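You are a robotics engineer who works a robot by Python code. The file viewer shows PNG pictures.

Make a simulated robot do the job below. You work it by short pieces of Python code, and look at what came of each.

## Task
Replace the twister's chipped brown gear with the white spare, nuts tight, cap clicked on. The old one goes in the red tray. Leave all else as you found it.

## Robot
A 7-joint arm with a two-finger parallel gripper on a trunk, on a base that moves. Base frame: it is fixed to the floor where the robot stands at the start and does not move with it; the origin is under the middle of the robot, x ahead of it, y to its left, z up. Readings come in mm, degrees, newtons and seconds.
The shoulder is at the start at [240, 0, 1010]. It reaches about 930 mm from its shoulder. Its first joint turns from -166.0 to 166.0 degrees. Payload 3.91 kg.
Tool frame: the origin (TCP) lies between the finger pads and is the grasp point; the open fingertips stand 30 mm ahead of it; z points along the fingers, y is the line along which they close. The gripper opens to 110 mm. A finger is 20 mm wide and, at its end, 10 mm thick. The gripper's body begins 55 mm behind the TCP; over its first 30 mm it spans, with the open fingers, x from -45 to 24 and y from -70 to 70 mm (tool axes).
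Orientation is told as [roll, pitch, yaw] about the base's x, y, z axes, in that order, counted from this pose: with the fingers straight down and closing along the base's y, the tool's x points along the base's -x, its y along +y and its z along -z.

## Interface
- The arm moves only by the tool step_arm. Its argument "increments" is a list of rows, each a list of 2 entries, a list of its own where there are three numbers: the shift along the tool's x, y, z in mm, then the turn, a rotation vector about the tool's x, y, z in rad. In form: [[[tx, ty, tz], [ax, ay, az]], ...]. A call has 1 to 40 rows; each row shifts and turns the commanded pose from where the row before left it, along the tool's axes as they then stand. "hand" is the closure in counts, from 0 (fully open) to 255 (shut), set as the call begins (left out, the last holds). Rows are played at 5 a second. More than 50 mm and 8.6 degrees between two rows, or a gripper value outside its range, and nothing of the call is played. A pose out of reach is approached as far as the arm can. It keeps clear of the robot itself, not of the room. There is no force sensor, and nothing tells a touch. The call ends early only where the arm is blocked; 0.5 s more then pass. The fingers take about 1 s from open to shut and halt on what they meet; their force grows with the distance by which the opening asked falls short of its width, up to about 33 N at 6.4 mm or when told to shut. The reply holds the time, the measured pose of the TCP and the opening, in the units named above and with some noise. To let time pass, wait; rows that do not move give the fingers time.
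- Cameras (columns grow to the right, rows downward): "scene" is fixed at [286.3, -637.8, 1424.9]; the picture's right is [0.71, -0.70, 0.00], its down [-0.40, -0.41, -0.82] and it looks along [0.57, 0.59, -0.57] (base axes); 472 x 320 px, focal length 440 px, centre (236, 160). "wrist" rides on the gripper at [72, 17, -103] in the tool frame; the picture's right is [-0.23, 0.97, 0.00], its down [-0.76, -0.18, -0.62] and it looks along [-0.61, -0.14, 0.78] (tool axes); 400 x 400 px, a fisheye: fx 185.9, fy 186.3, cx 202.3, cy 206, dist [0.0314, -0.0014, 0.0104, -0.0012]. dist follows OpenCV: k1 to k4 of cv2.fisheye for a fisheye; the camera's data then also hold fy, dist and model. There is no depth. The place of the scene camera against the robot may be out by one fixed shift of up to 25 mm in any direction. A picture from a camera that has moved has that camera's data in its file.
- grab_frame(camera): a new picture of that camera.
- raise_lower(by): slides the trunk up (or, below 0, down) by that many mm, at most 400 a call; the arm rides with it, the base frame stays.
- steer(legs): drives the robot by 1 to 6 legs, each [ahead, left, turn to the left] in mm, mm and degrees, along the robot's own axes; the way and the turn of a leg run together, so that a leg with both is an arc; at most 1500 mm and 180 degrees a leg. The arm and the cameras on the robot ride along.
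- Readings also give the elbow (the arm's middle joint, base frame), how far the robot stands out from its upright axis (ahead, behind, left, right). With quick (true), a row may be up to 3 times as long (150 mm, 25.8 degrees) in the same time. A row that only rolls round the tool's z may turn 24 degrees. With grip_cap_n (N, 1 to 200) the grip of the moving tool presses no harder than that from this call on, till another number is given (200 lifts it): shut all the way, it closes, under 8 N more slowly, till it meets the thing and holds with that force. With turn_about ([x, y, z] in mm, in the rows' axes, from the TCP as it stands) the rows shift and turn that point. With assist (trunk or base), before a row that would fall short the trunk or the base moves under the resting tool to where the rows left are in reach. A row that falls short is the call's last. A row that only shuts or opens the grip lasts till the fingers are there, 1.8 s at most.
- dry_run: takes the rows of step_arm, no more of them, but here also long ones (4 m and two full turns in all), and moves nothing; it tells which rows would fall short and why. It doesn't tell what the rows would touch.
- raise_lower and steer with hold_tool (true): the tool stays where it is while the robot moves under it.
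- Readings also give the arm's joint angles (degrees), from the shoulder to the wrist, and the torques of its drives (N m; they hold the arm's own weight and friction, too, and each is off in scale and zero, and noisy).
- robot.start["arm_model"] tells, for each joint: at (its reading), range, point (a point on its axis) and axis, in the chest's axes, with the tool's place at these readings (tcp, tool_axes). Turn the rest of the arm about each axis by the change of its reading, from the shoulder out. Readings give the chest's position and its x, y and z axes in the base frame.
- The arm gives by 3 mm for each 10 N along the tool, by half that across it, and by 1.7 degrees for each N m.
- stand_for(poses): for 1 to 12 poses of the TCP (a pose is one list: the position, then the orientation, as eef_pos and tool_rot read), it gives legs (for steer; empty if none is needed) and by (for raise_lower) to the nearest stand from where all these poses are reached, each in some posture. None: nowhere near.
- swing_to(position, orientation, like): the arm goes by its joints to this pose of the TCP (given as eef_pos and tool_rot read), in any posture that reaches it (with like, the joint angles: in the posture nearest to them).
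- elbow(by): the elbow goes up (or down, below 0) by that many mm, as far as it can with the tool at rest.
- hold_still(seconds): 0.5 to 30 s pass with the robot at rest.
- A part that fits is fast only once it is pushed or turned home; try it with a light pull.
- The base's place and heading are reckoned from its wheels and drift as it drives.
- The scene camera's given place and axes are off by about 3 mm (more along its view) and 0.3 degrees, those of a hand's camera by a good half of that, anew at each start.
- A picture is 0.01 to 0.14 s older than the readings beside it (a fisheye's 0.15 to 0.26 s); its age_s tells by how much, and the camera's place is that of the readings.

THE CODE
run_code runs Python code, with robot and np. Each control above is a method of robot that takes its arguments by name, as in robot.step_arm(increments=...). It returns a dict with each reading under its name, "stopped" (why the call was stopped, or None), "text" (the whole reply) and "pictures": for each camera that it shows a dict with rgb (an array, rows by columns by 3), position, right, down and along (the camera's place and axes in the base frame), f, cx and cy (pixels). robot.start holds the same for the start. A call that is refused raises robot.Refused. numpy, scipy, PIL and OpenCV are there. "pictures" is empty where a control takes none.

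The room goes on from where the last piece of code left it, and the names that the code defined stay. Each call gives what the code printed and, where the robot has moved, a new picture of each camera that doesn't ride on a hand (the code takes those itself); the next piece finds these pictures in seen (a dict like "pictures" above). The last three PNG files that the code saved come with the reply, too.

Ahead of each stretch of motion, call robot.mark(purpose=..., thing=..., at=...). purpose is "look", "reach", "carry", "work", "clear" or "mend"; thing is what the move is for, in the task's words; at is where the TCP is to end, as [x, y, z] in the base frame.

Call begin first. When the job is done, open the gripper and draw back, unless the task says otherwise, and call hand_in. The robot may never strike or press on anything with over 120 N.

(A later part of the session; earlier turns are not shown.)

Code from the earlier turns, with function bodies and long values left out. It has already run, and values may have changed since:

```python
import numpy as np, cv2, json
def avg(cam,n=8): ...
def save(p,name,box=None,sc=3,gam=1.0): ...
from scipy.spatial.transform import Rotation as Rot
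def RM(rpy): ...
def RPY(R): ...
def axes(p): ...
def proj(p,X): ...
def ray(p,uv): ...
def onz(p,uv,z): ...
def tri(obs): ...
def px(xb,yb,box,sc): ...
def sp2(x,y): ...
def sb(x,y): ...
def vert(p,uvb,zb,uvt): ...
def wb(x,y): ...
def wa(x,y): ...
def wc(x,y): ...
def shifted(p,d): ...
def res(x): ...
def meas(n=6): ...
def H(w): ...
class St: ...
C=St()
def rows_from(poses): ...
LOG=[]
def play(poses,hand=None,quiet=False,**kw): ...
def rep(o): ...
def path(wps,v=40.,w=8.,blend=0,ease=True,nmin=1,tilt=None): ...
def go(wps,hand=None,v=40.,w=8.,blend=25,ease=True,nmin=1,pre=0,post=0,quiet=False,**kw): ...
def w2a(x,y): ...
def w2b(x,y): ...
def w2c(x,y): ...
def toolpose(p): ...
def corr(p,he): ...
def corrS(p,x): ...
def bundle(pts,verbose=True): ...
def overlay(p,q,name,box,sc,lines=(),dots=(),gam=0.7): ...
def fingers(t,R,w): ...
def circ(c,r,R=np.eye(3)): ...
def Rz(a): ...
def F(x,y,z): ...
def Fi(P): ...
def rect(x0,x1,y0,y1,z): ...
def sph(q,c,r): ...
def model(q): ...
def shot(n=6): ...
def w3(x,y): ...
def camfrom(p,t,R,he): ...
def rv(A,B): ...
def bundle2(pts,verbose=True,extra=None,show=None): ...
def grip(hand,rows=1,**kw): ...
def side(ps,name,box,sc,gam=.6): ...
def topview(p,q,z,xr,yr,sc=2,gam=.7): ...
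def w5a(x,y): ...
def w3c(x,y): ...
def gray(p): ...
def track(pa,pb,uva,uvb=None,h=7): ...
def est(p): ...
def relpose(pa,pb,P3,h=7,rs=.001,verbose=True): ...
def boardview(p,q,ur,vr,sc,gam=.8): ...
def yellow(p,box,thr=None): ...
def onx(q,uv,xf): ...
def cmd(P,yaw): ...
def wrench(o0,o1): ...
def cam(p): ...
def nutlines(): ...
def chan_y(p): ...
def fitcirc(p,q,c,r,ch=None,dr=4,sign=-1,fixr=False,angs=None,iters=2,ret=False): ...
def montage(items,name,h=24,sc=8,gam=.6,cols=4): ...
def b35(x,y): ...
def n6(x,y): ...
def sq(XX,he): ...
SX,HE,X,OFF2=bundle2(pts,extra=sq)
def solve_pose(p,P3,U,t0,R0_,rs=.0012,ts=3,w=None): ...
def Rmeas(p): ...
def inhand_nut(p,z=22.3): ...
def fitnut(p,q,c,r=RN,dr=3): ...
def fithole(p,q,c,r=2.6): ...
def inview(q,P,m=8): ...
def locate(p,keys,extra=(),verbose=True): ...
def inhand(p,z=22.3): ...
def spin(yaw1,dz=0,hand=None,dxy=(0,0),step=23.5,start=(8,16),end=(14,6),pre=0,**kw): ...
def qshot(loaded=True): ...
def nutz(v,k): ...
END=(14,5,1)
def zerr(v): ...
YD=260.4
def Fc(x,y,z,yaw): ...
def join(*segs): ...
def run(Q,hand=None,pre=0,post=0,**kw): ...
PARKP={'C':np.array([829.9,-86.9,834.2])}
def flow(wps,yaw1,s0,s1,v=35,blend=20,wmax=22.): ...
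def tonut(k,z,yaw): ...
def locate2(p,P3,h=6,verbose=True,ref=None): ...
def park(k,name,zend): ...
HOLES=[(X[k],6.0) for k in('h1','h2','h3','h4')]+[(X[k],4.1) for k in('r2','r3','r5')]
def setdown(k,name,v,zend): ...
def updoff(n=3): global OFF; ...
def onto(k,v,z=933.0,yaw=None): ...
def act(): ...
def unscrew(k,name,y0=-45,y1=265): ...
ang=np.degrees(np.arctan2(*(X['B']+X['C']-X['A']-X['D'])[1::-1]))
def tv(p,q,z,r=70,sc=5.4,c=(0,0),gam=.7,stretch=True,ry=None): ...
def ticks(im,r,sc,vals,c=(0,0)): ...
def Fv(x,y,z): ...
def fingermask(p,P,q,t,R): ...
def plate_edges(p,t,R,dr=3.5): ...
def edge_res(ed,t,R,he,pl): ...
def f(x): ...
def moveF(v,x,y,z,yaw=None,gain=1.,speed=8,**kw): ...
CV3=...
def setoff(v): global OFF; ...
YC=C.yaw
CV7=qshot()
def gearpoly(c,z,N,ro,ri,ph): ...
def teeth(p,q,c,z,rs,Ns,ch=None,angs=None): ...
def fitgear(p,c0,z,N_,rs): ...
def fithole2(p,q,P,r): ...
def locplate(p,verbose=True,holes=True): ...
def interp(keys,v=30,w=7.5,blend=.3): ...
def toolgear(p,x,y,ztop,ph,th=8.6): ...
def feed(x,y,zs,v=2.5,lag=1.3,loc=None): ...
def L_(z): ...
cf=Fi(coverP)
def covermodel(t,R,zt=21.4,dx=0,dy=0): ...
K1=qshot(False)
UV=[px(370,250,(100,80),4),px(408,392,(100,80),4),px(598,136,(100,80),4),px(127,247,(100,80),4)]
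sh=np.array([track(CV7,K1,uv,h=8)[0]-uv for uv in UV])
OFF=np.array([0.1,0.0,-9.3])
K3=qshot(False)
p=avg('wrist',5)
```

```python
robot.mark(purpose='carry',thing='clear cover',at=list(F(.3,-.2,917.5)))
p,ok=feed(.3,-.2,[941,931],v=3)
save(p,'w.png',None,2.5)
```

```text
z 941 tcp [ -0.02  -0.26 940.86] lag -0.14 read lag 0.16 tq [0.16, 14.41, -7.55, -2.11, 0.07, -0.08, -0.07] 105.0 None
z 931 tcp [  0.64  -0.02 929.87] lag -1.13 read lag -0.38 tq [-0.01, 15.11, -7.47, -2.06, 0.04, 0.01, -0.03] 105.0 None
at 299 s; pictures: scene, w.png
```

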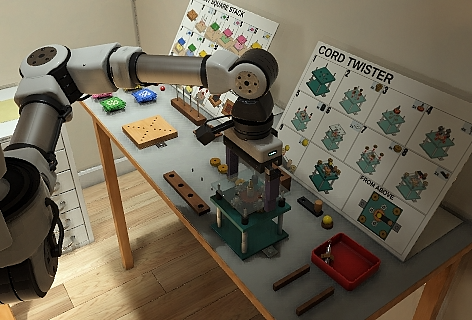

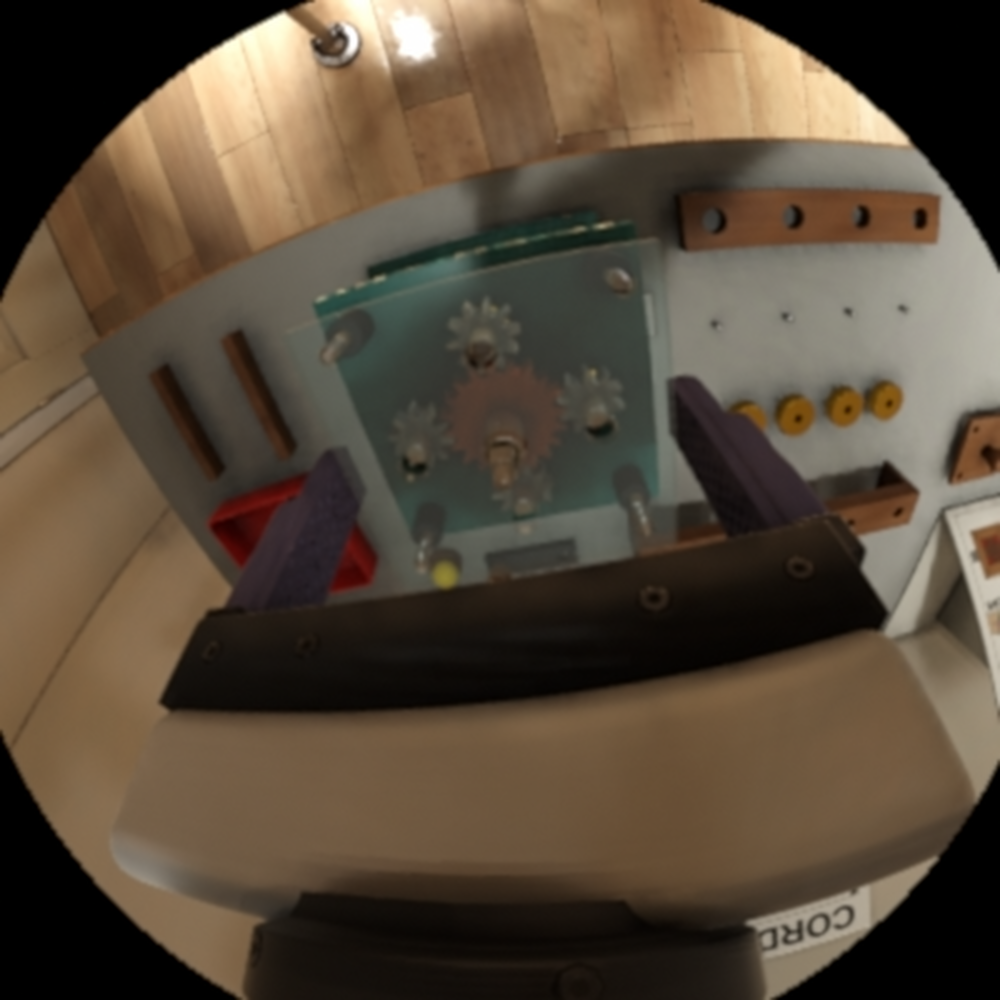

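```python
p,ok=feed(.1,-.2,[922,917],v=2.5)
side([CV3,p],'w.png',(100,80,300,250),4)
print(Fi(CV3['bt']) if 'bt' in CV3 else Fi(CV3['t']))
```

```text
z 922 tcp [  0.18   0.23 921.61] lag -0.39 read lag -0.55 tq [-0.09, 15.05, -7.63, -2.03, 0.03, -0.04, -0.03] 105.0 None
z 917 tcp [  0.36   0.3  917.27] lag 0.27 read lag -0.34 tq [0.26, 14.24, -6.42, -1.61, -0.05, -0.09, -0.07] 105.0 None
[  0.29  -0.54 918.22]
at 302 s; pictures: scene, w.png
```

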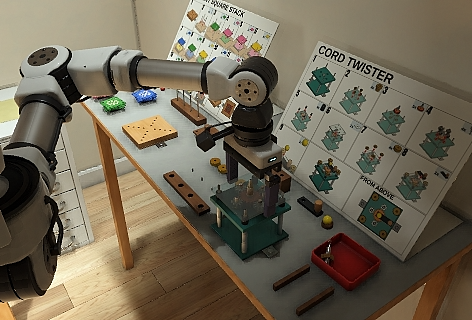

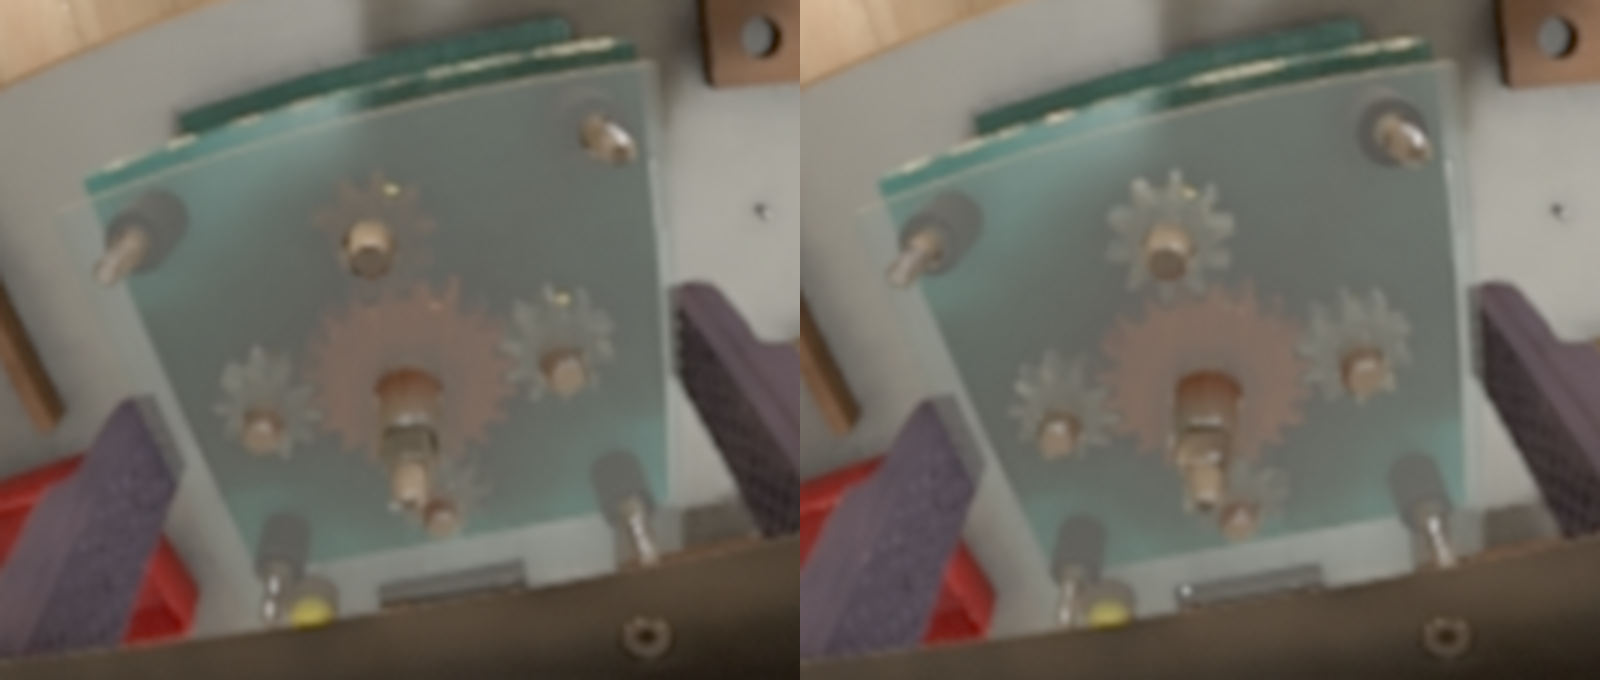

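```python
CV9=p
updoff(3)
robot.mark(purpose='clear',thing='clear cover',at=list(F(0,0,950)))
o=go([(C.p[0],C.p[1],C.p[2]+.4,C.yaw)],hand=0,ease=False,post=3)
print(o['grip_width'])
o=go([(C.p[0],C.p[1],C.p[2]+32,C.yaw)],v=12,ease=True)
def topark(k,z=856):
    P=np.array(cmd(np.r_[PARKP[k][:2],z],0)[:3]); zt=975-OFF[2]
    return flow([(C.p[0],C.p[1],zt),(P[0],P[1],zt),P],YD,18,45,wmax=20)
Q=topark('C'); print(np.round(Q,1))
p=avg('wrist',4); save(p,'w.png',None,2.5)
```

```text
OFF [ 0.37  0.41 -9.72]
t 303.6 pos [742.2, -200.1, 917.1] rot [0.2, 0.0, -9.8] err [ 1.42 -0.86 -9.6 ] [ 0.2  -0.03  0.  ] grip 109.9 
   q [-57.5, 101.6, 78.9, 120.0, 74.5, 93.8, 125.6] tq [0.46, 14.56, -7.12, -1.98, 0.02, -0.09, -0.06] chest z 1011.6
109.9
t 305.1 pos [741.0, -199.8, 948.2] rot [0.2, 0.0, -9.8] err [  0.22  -0.56 -10.5 ] [ 0.2  -0.03  0.  ] grip 109.9 
   q [-57.3, 103.6, 75.4, 118.1, 71.2, 96.2, 126.2] tq [0.02, 14.84, -7.18, -2.46, -0.02, 0.03, -0.06] chest z 1011.6
[[ 741.2 -198.8  975.6   -6.9]
 [ 750.4 -187.1  984.5   12.6]
 [ 759.9 -175.2  984.7   32. ]
 [ 769.3 -163.3  984.7   51.4]
 [ 778.7 -151.4  984.7   70.8]
 [ 788.2 -139.5  984.7   90.3]
 [ 797.6 -127.6  984.7  109.7]
 [ 807.  -115.7  984.7  129.1]
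 [ 816.5 -103.8  984.7  148.5]
 [ 825.4  -92.5  981.   168. ]
 [ 829.4  -87.5  967.8  187.4]
 [ 829.5  -87.3  952.6  206.8]
 [ 829.5  -87.3  937.4  226.2]
 [ 829.5  -87.3  922.1  245.7]
 [ 829.5  -87.3  896.3  260.3]
 [ 829.5  -87.3  874.2  260.4]
 [ 829.5  -87.3  865.7  260.4]]
at 305 s; pictures: scene, w.png
```

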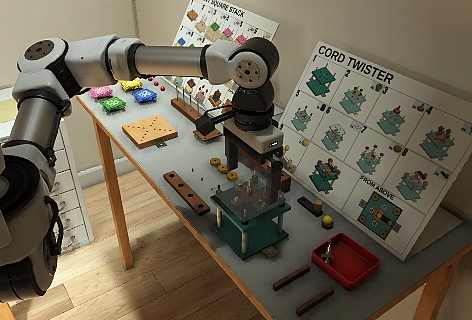

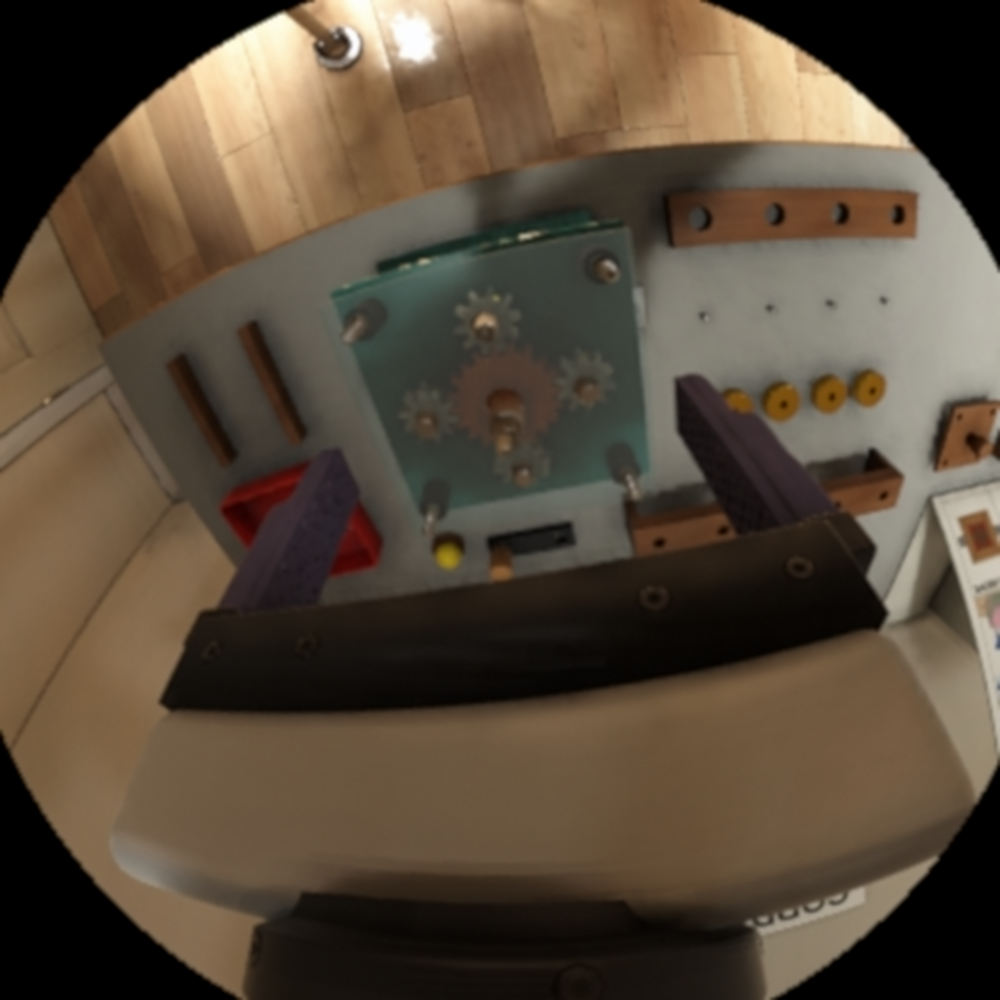

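```python
robot.mark(purpose='reach',thing='nut',at=list(np.r_[PARKP['C'][:2],833.5]))
o=run(Q,hand=H(38),post=2,quick=True)
v=qshot(False); locate2(v,HOLES)
def parked(v,k,z=812.3):
    c,r,inl=fithole(v,v['q'],np.r_[PARKP[k][:2],z]); return c,r,inl
for k in 'CDAB': print(k,parked(v,k),PARKP[k])
overlay(v,v['q'],'w.png',(120,60,290,230),6,lines=[circ(parked(v,k)[0],12.2) for k in 'CDAB'])
```

```text
t 309.0 pos [827.9, -86.5, 855.5] rot [0.0, -0.3, -99.6] err [ -1.63   0.81 -10.22] [-0.3   0.05  0.  ] grip 38.0 
   q [-61.3, 106.9, 96.1, 103.3, 74.6, 80.4, -120.3] tq [0.39, 16.97, -7.41, -1.75, 0.13, -0.19, -0.07] chest z 1010.3
located [828.27 -87.17 855.51] [ -0.03  -0.1  -99.57] -cmd [ -1.26   0.14 -10.21] -read [-0.02 -0.63 -0.24] 6 res [-0.3  -0.04  0.21  0.07 -0.06  0.14  0.13 -0.39 -0.02 -0.01  0.02  0.01]
C (array([829.79, -87.04, 812.3 ]), np.float64(2.4696809314945183), np.int64(12)) [829.9 -86.9 834.2]
D (array([836.32, -53.61, 812.3 ]), np.float64(2.913845863743979), np.int64(15)) [836.   -53.32 834.68]
A (array([841.94, -16.74, 812.3 ]), np.float64(2.419856003006655), np.int64(24)) [841.62 -17.41 833.99]
B (array([847.75,  16.89, 812.3 ]), np.float64(2.6075453074676127), np.int64(24)) [847.22  16.72 831.4 ]
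at 309 s; pictures: scene, w.png
```

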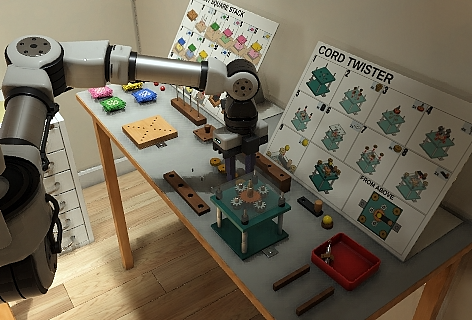

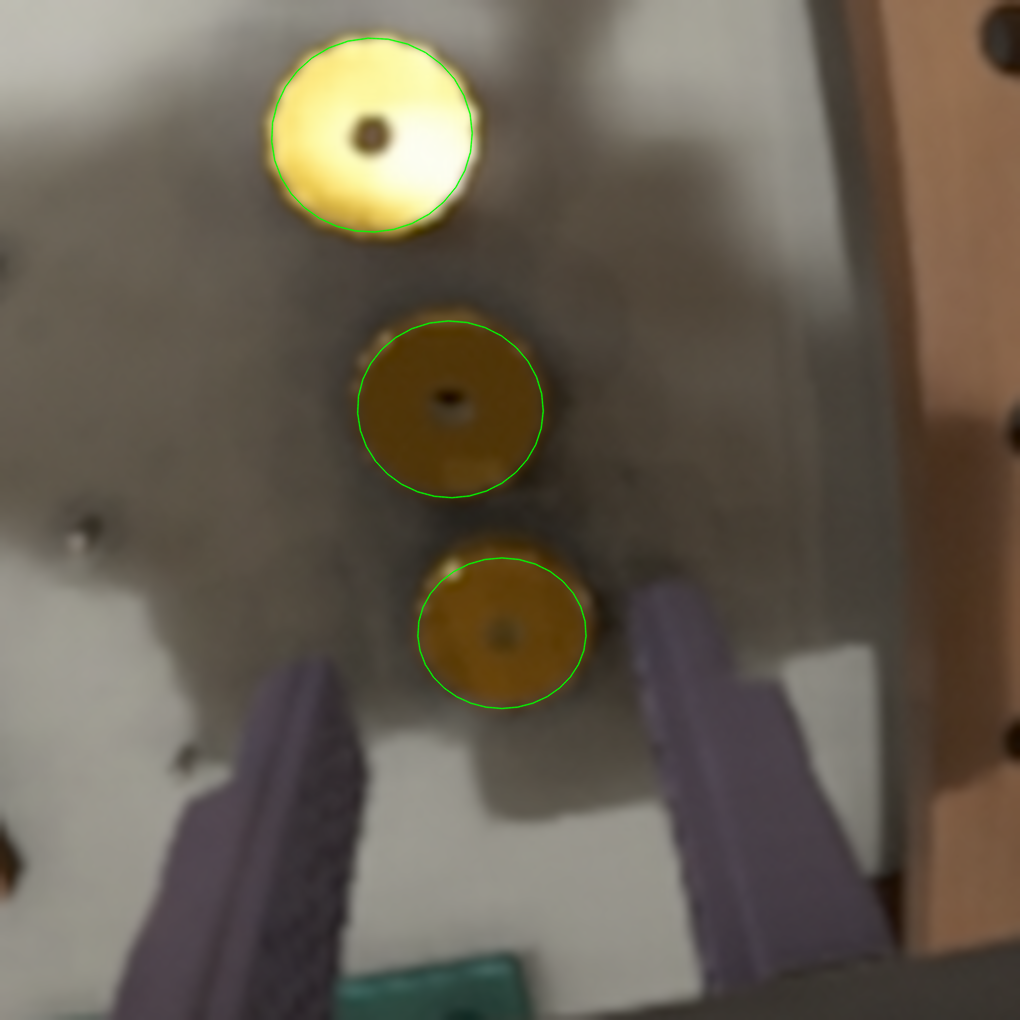

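```python
OFF=np.array([-.6,.2,-10.2])
o=go([cmd([829.9,-87.0,833.6],YD)],v=10,post=1)
o=grip(255,rows=2)
v=qshot(); locate2(v,HOLES); print(inhand(v))
save(v,'w.png',(140,110,270,240),7)
```

```text
t 310.1 pos [832.8, -86.2, 833.0] rot [0.0, -0.3, -99.6] err [  2.3   1.  -10.8] [-0.3   0.05  0.  ] grip 38.0 
   q [-60.4, 105.3, 98.3, 102.9, 76.5, 78.7, -120.5] tq [0.45, 17.12, -7.66, -1.99, 0.12, -0.15, -0.11] chest z 1010.3
t 311.5 pos [832.6, -86.7, 833.5] rot [0.0, -0.3, -99.6] err [  2.1   0.5 -10.3] [-0.3   0.05  0.  ] grip 23.8 
   q [-60.4, 105.3, 98.2, 103.0, 76.5, 78.8, -120.5] tq [0.02, 17.49, -7.77, -1.86, 0.08, -0.06, -0.1] chest z 1010.3
located [831.6  -87.34 833.87] [ -0.03  -0.17 -99.61] -cmd [ 1.1  -0.14 -9.93] -read [-0.52 -0.87  0.16] 6 res [-0.44 -0.01  0.21  0.06  0.04  0.09  0.03 -0.37  0.06 -0.05 -0.08  0.05]
(array([-1.11, -0.03, 22.3 ]), np.float64(2.13), np.int64(18), array([202.3 , 180.01]))
at 312 s; pictures: scene, w.png
```

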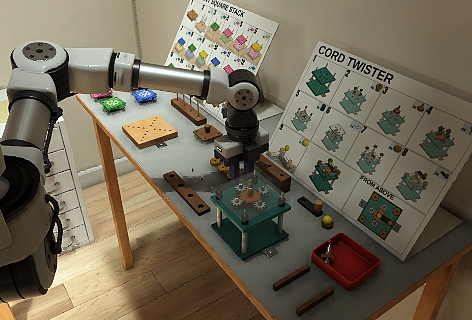

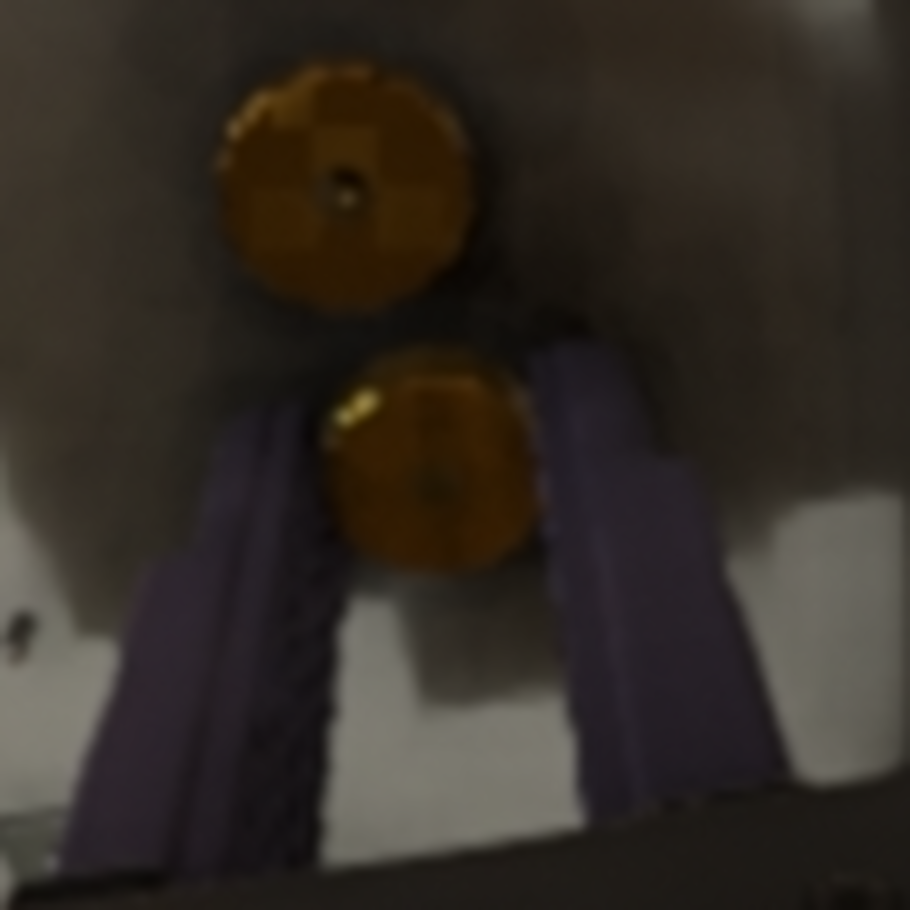

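```python
def tostud(k,z=950.,yaw=265.,zt=966):
    robot.mark(purpose='carry',thing='nut',at=list(np.r_[X[k][:2],936.]))
    P=cmd(np.r_[X[k][:2],z],yaw); zc=zt-OFF[2]
    o=go([(C.p[0],C.p[1],zc,YD),(P[0],P[1],zc,yaw),P],v=35,blend=22,post=2)
    v=qshot(); locplate(v); print('stud',Fi(X[k]),'inhand',inhand(v)); return v
OFF=np.array([.2,.2,-10.1])
v=tostud('C')
save(v,'w.png',(120,90,290,260),6)
```

```text
t 314.2 pos [775.5, -248.1, 949.5] rot [-0.1, 0.2, -95.0] err [  0.71  -0.29 -10.6 ] [0.21 0.08 0.  ] grip 23.8 
   q [-48.6, 111.3, 82.7, 110.3, 67.5, 89.3, -148.0] tq [0.04, 15.01, -7.51, -2.69, 0.01, -0.02, 0.0] chest z 1010.5
plate: tcp in F [ 42.1  -42.24 948.93] rpy [ -0.14   0.1  -85.11] -cmd [  0.29  -0.04 -11.17] -read [-0.1  -0.13 -0.47] {'x0': (38, 0.1), 'x1': (34, 0.35), 'y0': (18, 0.11), 'y1': (41, 0.79)} holes [-0.55  0.12]
stud [ 41.98 -42.02 910.48] inhand (array([-0.25,  0.23, 22.3 ]), np.float64(2.63), np.int64(24), array([202.37, 179.01]))
at 314 s; pictures: scene, w.png
```

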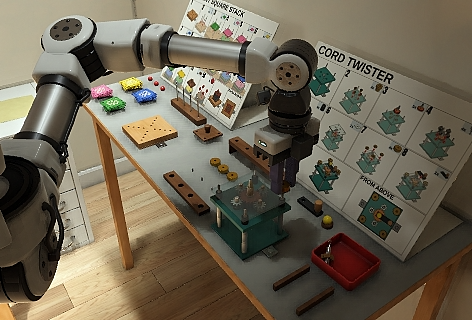

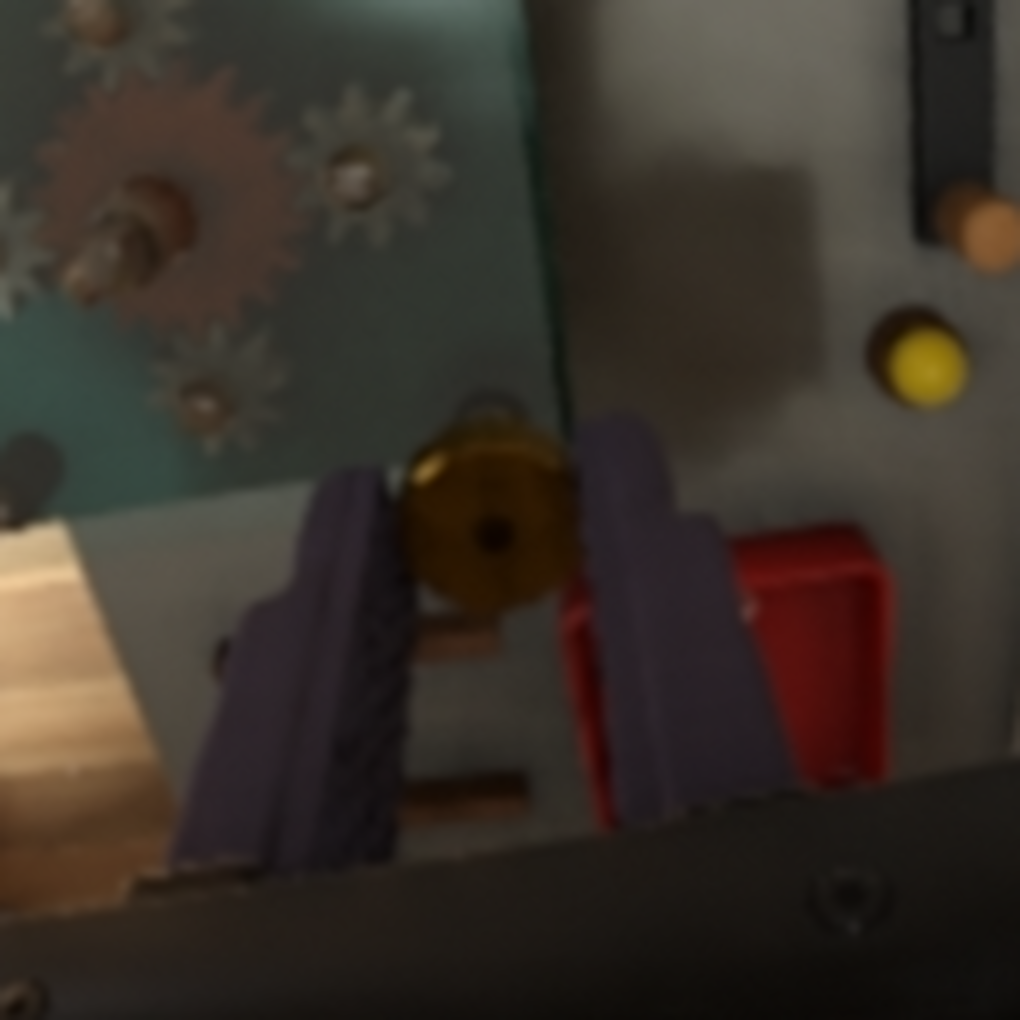

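```python
OFF=np.array([.25,.05,-10.8])
p,ok=feed(41.9,-41.9,[940.5,935.5],v=3)
print(inhand(p),nutz(p,'C'))
save(p,'w.png',(120,90,290,260),6)
```

```text
z 940.5 tcp [ 42.6  -41.59 942.37] lag 1.87 read lag 1.37 tq [-0.98, 14.78, -6.8, -3.28, 0.58, 0.19, -0.08] 23.8 None
blocked
(array([-0.31,  0.16, 22.3 ]), np.float64(2.75), np.int64(24), array([202.3, 179.1])) (np.float64(919.6705209178472), array([ 0.64, -0.22]))
at 316 s; pictures: scene, w.png
```

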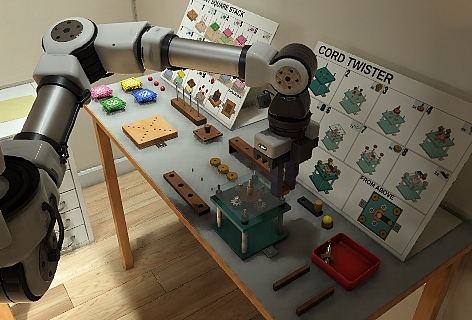

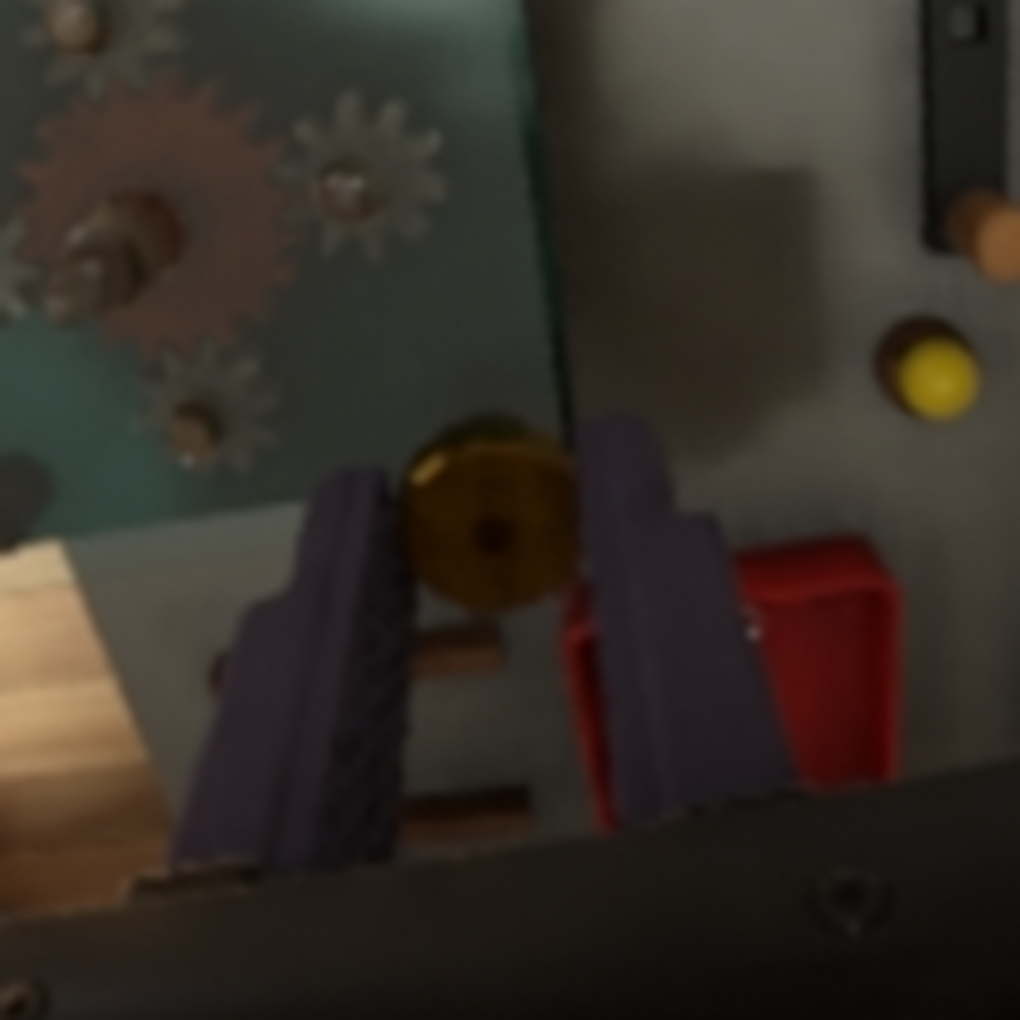

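```python
AM=robot.start['arm_model']; print(AM.keys() if isinstance(AM,dict) else type(AM)); print(AM); print({k:v for k,v in LOG[-1][2].items() if k!='text'})
```

```text
dict_keys(['at', 'range', 'point', 'axis', 'slides', 'tcp', 'tool_axes'])
{'at': [-61.94, 104.38, 51.99, 121.82, 55.45, 112.07, 108.19], 'range': [[-164.0, 164.0], [-66.0, 124.0], [-147.0, 147.0], [2.0, 147.0], [-164.0, 164.0], [-115.0, 115.0], [-172.0, 172.0]], 'point': [[100.0, 0.0, 100.0], [100.0, 0.0, 0.0], [149.2, 92.3, 26.8], [286.0, 289.9, 110.4], [344.6, 204.7, 172.3], [415.5, -10.8, 264.3], [415.5, -10.8, 194.3]], 'axis': [[0.0, 0.0, -1.0], [0.8824, -0.4704, 0.0], [0.4557, 0.8548, 0.2483], [0.6354, -0.117, -0.7632], [0.2894, -0.8803, 0.3759], [0.95, 0.3123, 0.0], [0.0, -0.0002, -1.0]], 'slides': [False, False, False, False, False, False, False], 'tcp': [415.5, -10.8, 59.3], 'tool_axes': [[-1.0, -0.0002, 0.0], [-0.0002, 1.0, -0.0002], [0.0, -0.0002, -1.0]]}
{'stopped': None, 'time_s': 315.7, 'eef_pos': [776.2, -247.6, 941.5], 'tool_rot': [-0.3, 0.0, -94.9], 'grip_width': 23.8, 'joint angles': [-48.6, 110.8, 83.4, 110.6, 68.0, 88.7, -148.0], 'joint torques': [-0.98, 14.78, -6.8, -3.28, 0.58, 0.19, -0.08], 'elbow': [584.7, 58.2, 1143.1], "joints allow a turn about the tool's z of": [320.0, -30.0], 'trunk travel left (down, up)': [-525.0, 157.0], 'robot x, y, heading': [93.0, -171.6, 0.1], 'stands out': [738.0, 340.0, 340.0, 340.0], 'chest position': [236.2, -170.3, 1010.5], 'chest axes': [[1.0, -0.0018, 0.0001], [0.0018, 1.0, 0.0001], [-0.0001, -0.0001, 1.0]]}
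at 316 s; pictures: none, as the robot has not moved
```

```python
def jac(o,zoff=35):
    q=np.radians(np.array(o['joint angles'])-AM['at']); P=np.array(AM['point'],float); A=np.array(AM['axis'],float); T=np.array(AM['tcp'],float); Z=np.array(AM['tool_axes'][2],float)
    for i in range(7):
        R=Rot.from_rotvec(A[i]/np.linalg.norm(A[i])*q[i]).as_matrix()
        P[i+1:]=(P[i+1:]-P[i])@R.T+P[i]; A[i+1:]=A[i+1:]@R.T; T=R@(T-P[i])+P[i]; Z=R@Z
    E=T+Z*zoff
    return np.c_[np.cross(A,E-P)/1000,A],T+np.array(o['chest position'])
def force(o0,o1,zoff=35):
    J,T=jac(o1,zoff); d=wrench(o0,o1); s=np.array([.18,.25,.15,.15,.06,.06,.04])
    f=np.linalg.lstsq(-J[:,:3]/s[:,None],d/s,rcond=None)[0]
    c,s_=np.cos(np.radians(ang)),np.sin(np.radians(ang))
    return np.array([c*f[0]+s_*f[1],-s_*f[0]+c*f[1],f[2]]),(d+J[:,:3]@f)
print(jac(LOG[-1][2])[1]); print(force(LOG[-2][2],LOG[-1][2]))
for i in range(-12,0): print(i,LOG[i][2]['time_s'],LOG[i][2]['eef_pos'],LOG[i][2]['joint torques'],force(LOG[i-1][2],LOG[i][2])[0])
```

```text
[ 776.16 -248.12  941.4 ]
(array([-1.37, -2.13,  1.2 ]), array([-0.07, -0.21, -0.05,  0.  , -0.  , -0.  , -0.08]))
-12 296.2 [742.3, -199.9, 948.2] [0.31, 14.37, -7.8, -2.25, 0.04, -0.07, -0.12] [-0.71 -0.1  -1.77]
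-11 297.7 [741.1, -199.6, 940.5] [0.16, 14.41, -7.55, -2.11, 0.07, -0.08, -0.07] [-0.05 -0.1   0.69]
-10 299.2 [741.8, -198.7, 931.0] [-0.01, 15.11, -7.47, -2.06, 0.04, 0.01, -0.03] [ 0.36 -0.33 -0.33]
-9 300.9 [740.7, -198.7, 921.5] [-0.09, 15.05, -7.63, -2.03, 0.03, -0.04, -0.03] [-0.05  0.13 -0.29]
-8 302.2 [741.7, -198.3, 916.3] [0.26, 14.24, -6.42, -1.61, -0.05, -0.09, -0.07] [0.11 0.47 3.59]
-7 303.6 [742.2, -200.1, 917.1] [0.46, 14.56, -7.12, -1.98, 0.02, -0.09, -0.06] [-0.32 -0.04 -1.93]
-6 305.1 [741.0, -199.8, 948.2] [0.02, 14.84, -7.18, -2.46, -0.02, 0.03, -0.06] [ 0.21 -0.64 -0.83]
-5 309.0 [827.9, -86.5, 855.5] [0.39, 16.97, -7.41, -1.75, 0.13, -0.19, -0.07] [-0.52  0.28 -1.02]
-4 310.1 [832.8, -86.2, 833.0] [0.45, 17.12, -7.66, -1.99, 0.12, -0.15, -0.11] [ 0.04 -0.08 -0.75]
-3 311.5 [832.6, -86.7, 833.5] [0.02, 17.49, -7.77, -1.86, 0.08, -0.06, -0.1] [ 0.57 -0.19 -0.77]
-2 314.2 [775.5, -248.1, 949.5] [0.04, 15.01, -7.51, -2.69, 0.01, -0.02, 0.0] [-0.34 -0.03  1.27]
-1 315.7 [776.2, -247.6, 941.5] [-0.98, 14.78, -6.8, -3.28, 0.58, 0.19, -0.08] [-1.37 -2.13  1.2 ]
at 316 s; pictures: none, as the robot has not moved
```

```python
FREE=LOG[-2][2]
def st(k,loc=True):
    p=qshot(); o=LOG[-1][2]
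    if loc: locplate(p,verbose=False)
    print('t',o['time_s'],'tcp',Fi(p['bt']) if loc else '','read',Fi((p['t']+p['read'])/2),'cmd+OFF',Fi(C.p+OFF),'yaw',o['tool_rot'],round((C.yaw+180)%360-180,1),'F',force(FREE,o)[0],'j7',o['joint torques'][6],'grip',o['grip_width'],o['stopped'])
    return p
o=go([Fc(41.7,-42.2,936.0,C.yaw)],v=2.5,post=2,quiet=True)
p=st('C'); print(inhand(p),nutz(p,'C'))
save(p,'w.png',(120,90,290,260),6)
```

```text
t 317.0 tcp [ 41.94 -41.8  936.88] read [ 42.08 -42.55 936.03] cmd+OFF [ 41.7 -42.2 936. ] yaw [-0.2, 0.1, -94.8] -95.0 F [-0.26 -0.37  0.12] j7 -0.06 grip 23.8 None
(array([-0.25,  0.22, 22.3 ]), np.float64(2.74), np.int64(23), array([202.35, 179.02])) (np.float64(914.5521957043295), array([ 0.12, -0.04]))
at 317 s; pictures: scene, w.png
```

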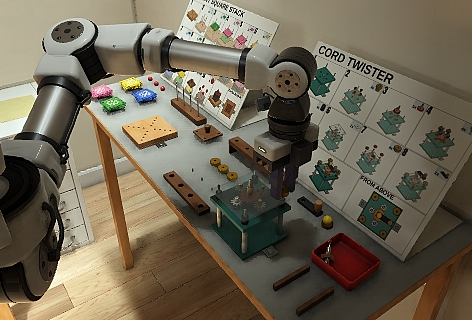

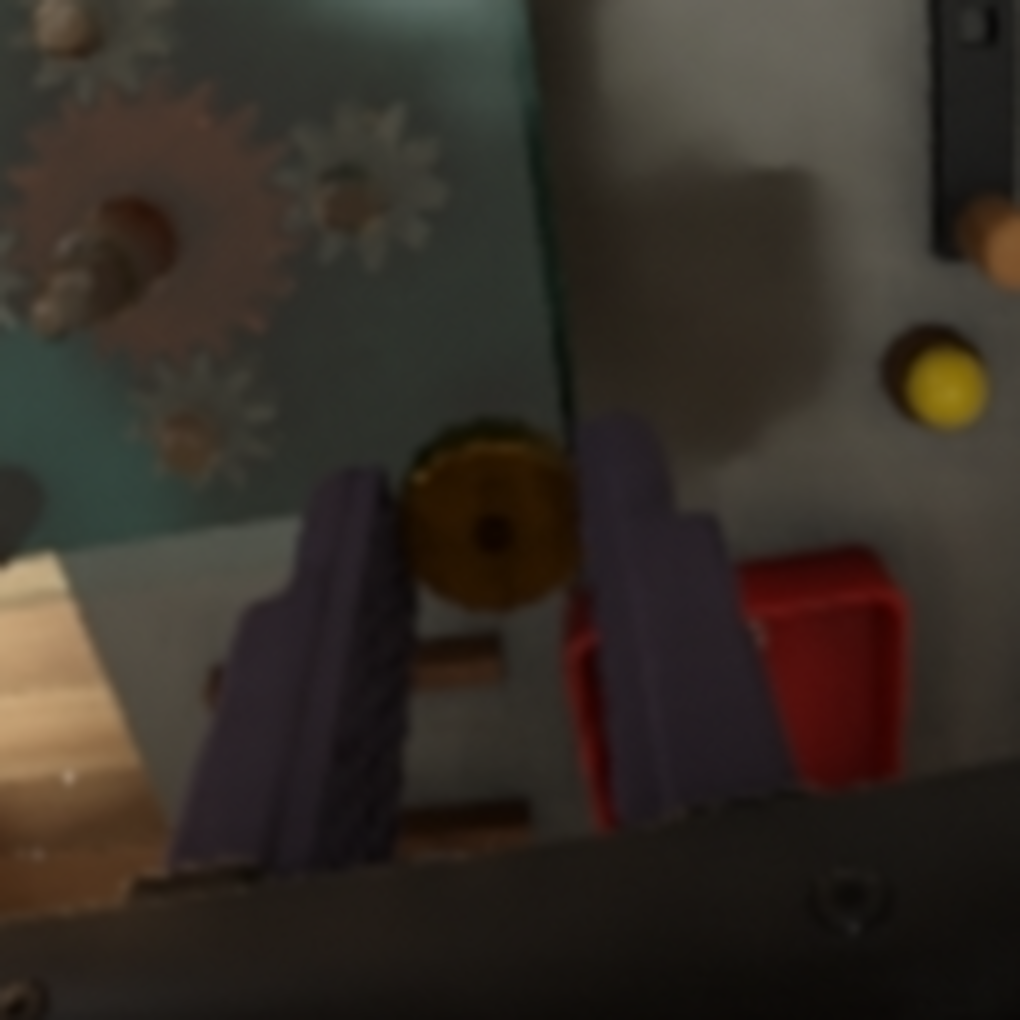

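```python
robot.mark(purpose='work',thing='nut',at=list(np.r_[X['C'][:2],932.8]))
o=go([(C.p[0],C.p[1],C.p[2]-1.8,C.yaw)],v=2,post=1,quiet=True)
p=st('C'); print(inhand(p),nutz(p,'C'))
f=force(FREE,o)[0]
if f[2]>1.2:
    o=spin(-45,dz=-.3,end=(14,6,0),quiet=True)
    p=st('C'); print(inhand(p),nutz(p,'C'))
save(p,'w.png',(120,90,290,260),6)
```

```text
t 317.9 tcp [ 41.95 -42.13 935.66] read [ 41.98 -43.02 935.32] cmd+OFF [ 41.7 -42.2 934.2] yaw [-0.1, 0.1, -94.9] -95.0 F [-0.32 -0.87  0.16] j7 -0.06 grip 23.5 None
(array([-0.3 ,  0.17, 22.3 ]), np.float64(2.77), np.int64(23), array([202.31, 179.09])) (np.float64(913.9851014091521), array([ 0.16, -0.05]))
at 318 s; pictures: scene, w.png
```

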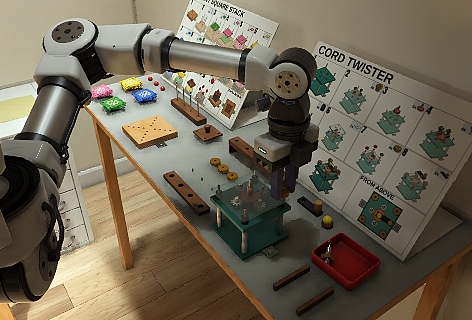

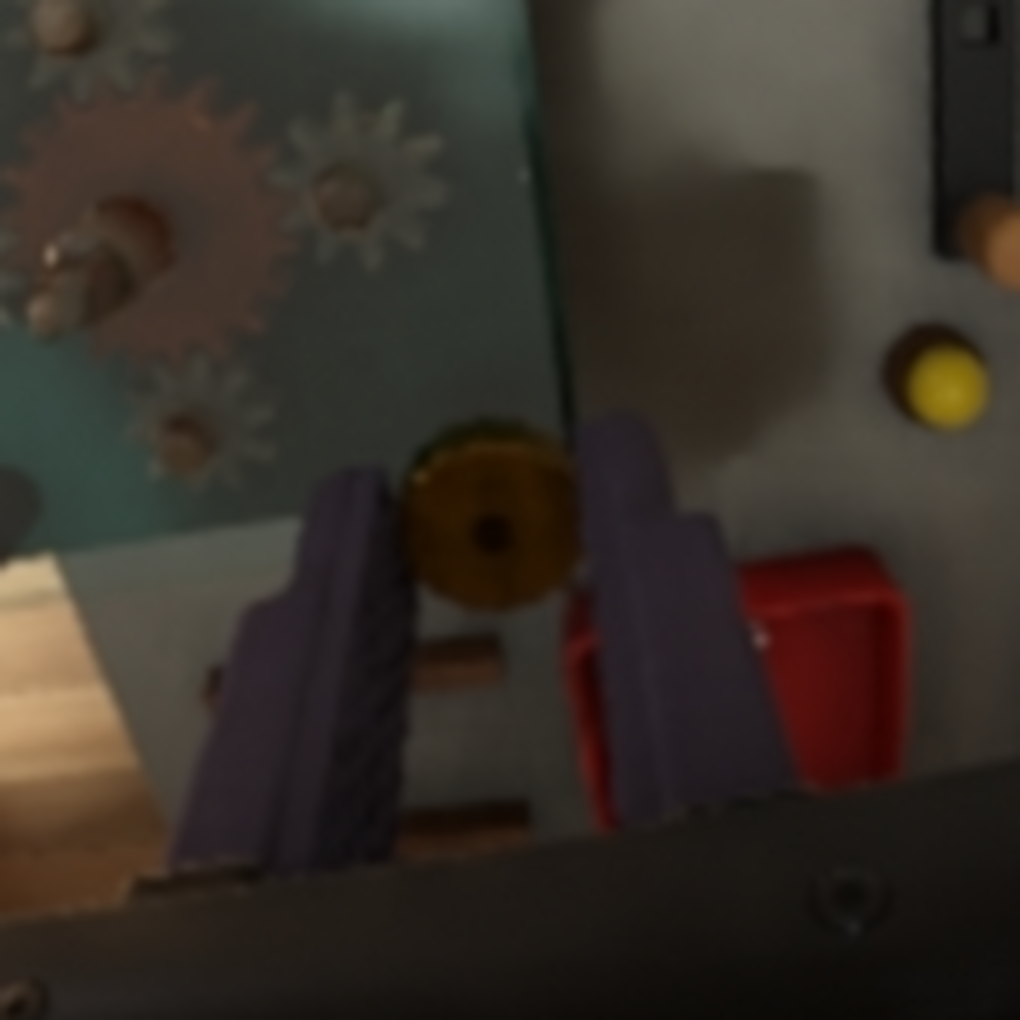

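```python
o=go([(C.p[0],C.p[1]+.15,C.p[2]-1.6,C.yaw)],v=2,post=1,quiet=True)
p=st('C'); print(inhand(p),nutz(p,'C'))
f=force(FREE,o)[0]
if f[2]>1.2:
    o=spin(-45,dz=-.3,end=(14,5,1,0),quiet=True)
    p=st('C'); print(inhand(p),nutz(p,'C'))
save(p,'w.png',(120,90,290,260),6)
```

```text
t 318.8 tcp [ 41.89 -42.16 935.7 ] read [ 41.91 -43.03 935.28] cmd+OFF [ 41.67 -42.05 932.6 ] yaw [0.0, 0.1, -94.9] -95.0 F [ 1.87 -1.56  4.75] j7 -0.09 grip 23.5 None
(array([-0.27,  0.12, 22.3 ]), np.float64(2.69), np.int64(24), array([202.23, 179.06])) (np.float64(914.0427152801137), array([ 0.08, -0.03]))
t 322.5 tcp [ 42.05 -42.36 934.8 ] read [ 42.84 -42.87 935.07] cmd+OFF [ 41.67 -42.05 932.3 ] yaw [-0.1, -0.1, -45.4] -45 F [ 2.79 -0.6   4.5 ] j7 -0.02 grip 23.5 None
(array([-0.27,  0.04, 22.3 ]), np.float64(2.65), np.int64(24), array([202.13, 179.09])) (np.float64(913.500756196839), array([-0.1 , -0.06]))
at 323 s; pictures: scene, w.png
```

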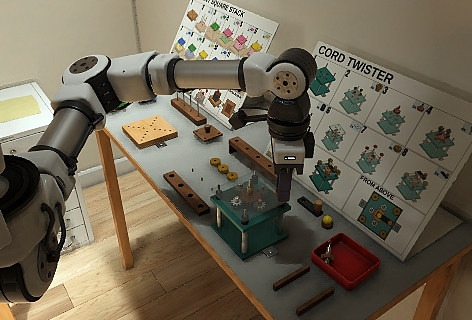

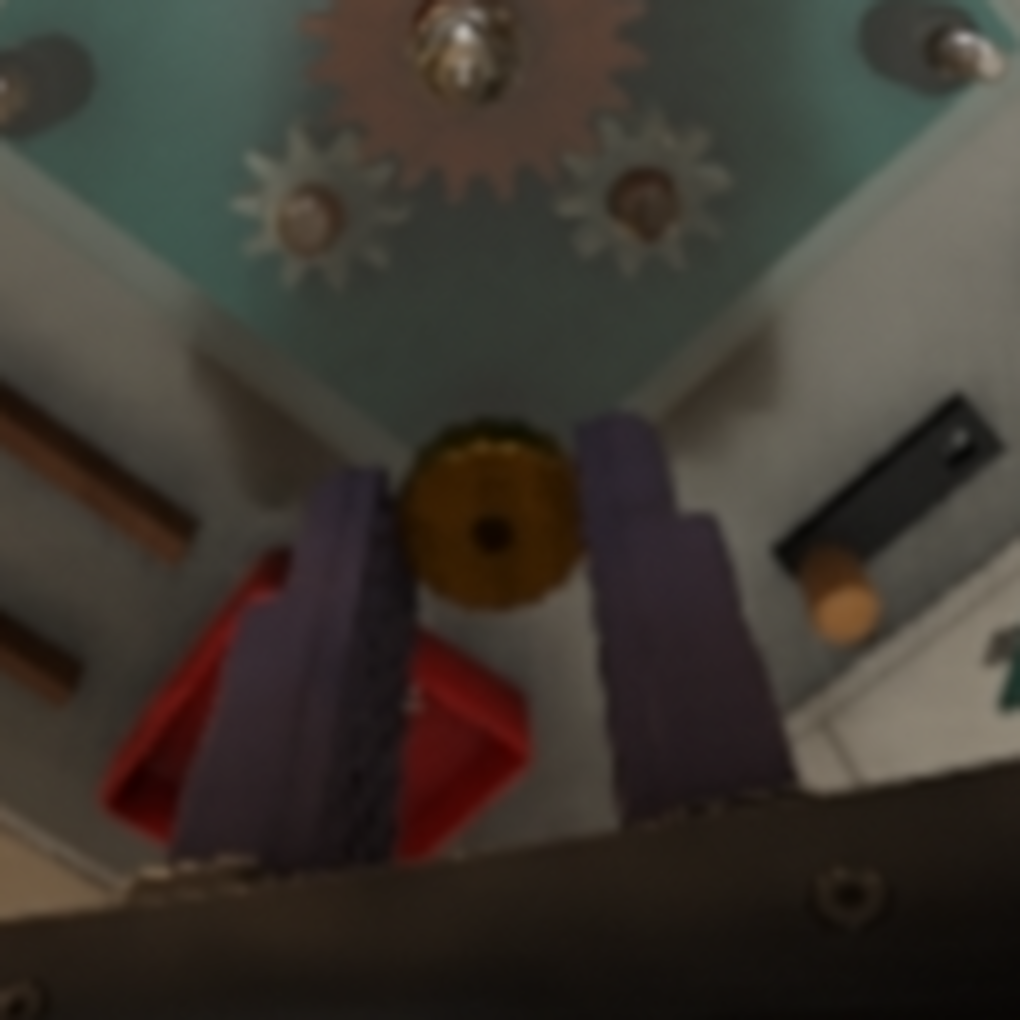

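```python
def rewind(ztarget,y1=265,extra=0):
    a=act(); e=ztarget-a[2]+extra
    o=spin(y1,dz=e,hand=H(32),pre=1,end=(14,6),quiet=True); a=act(); print('   back',Fi(a),a-C.p,o['stopped']); return o
def stroke(k,y0=-45,dz=-.3,end=(14,5,1)):
    o=spin(y0,dz=dz,hand=255,pre=1,end=end,quiet=True); p=st(k); print('      nut',nutz(p,k),inhand(p)[3]); return o,p
o=rewind(935.3,extra=1.6)
o,p=stroke('C')
for i in range(2):
    if o['stopped']: break
    f=force(FREE,o)[0]
    o=rewind(934.6-.7*i,extra=np.clip(.3*f[2],-1.5,1.5)+.3)
    o,p=stroke('C')
save(p,'w.png',(120,90,290,260),6)
```

```text
back [ 42.73 -40.93 935.65] [ 1.48  0.97 -9.27] None
t 331.1 tcp [ 41.33 -42.   934.49] read [ 41.19 -41.71 934.36] cmd+OFF [ 41.67 -42.05 933.83] yaw [-0.1, 0.5, -45.1] -45 F [-1.77  1.18 -2.35] j7 -0.09 grip 23.3 None
      nut (np.float64(912.9383641201304), array([-0.15, -0.1 ])) [202.44 179.93]
   back [ 41.52 -42.14 934.17] [  0.09  -0.01 -10.29] None
t 340.1 tcp [ 41.68 -42.22 933.42] read [ 41.95 -41.89 933.82] cmd+OFF [ 41.67 -42.05 933.36] yaw [0.1, 0.2, -44.8] -45 F [ -0.18   0.14 -11.54] j7 -0.14 grip 23.9 None
      nut (np.float64(911.8351916323534), array([-0.06, -0.04])) [202.37 179.39]
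   back [ 41.8  -41.77 933.67] [ 0.42  0.31 -9.37] None
t 349.5 tcp [ 40.99 -41.7  932.91] read [ 42.6  -41.82 933.11] cmd+OFF [ 41.67 -42.05 931.94] yaw [-0.1, 0.1, -45.3] -45 F [-3.08 -0.09 -2.52] j7 -0.06 grip 23.4 None
      nut (np.float64(910.7448503650859), array([-0.06, -0.04])) [202.6  179.92]
at 350 s; pictures: scene, w.png
```

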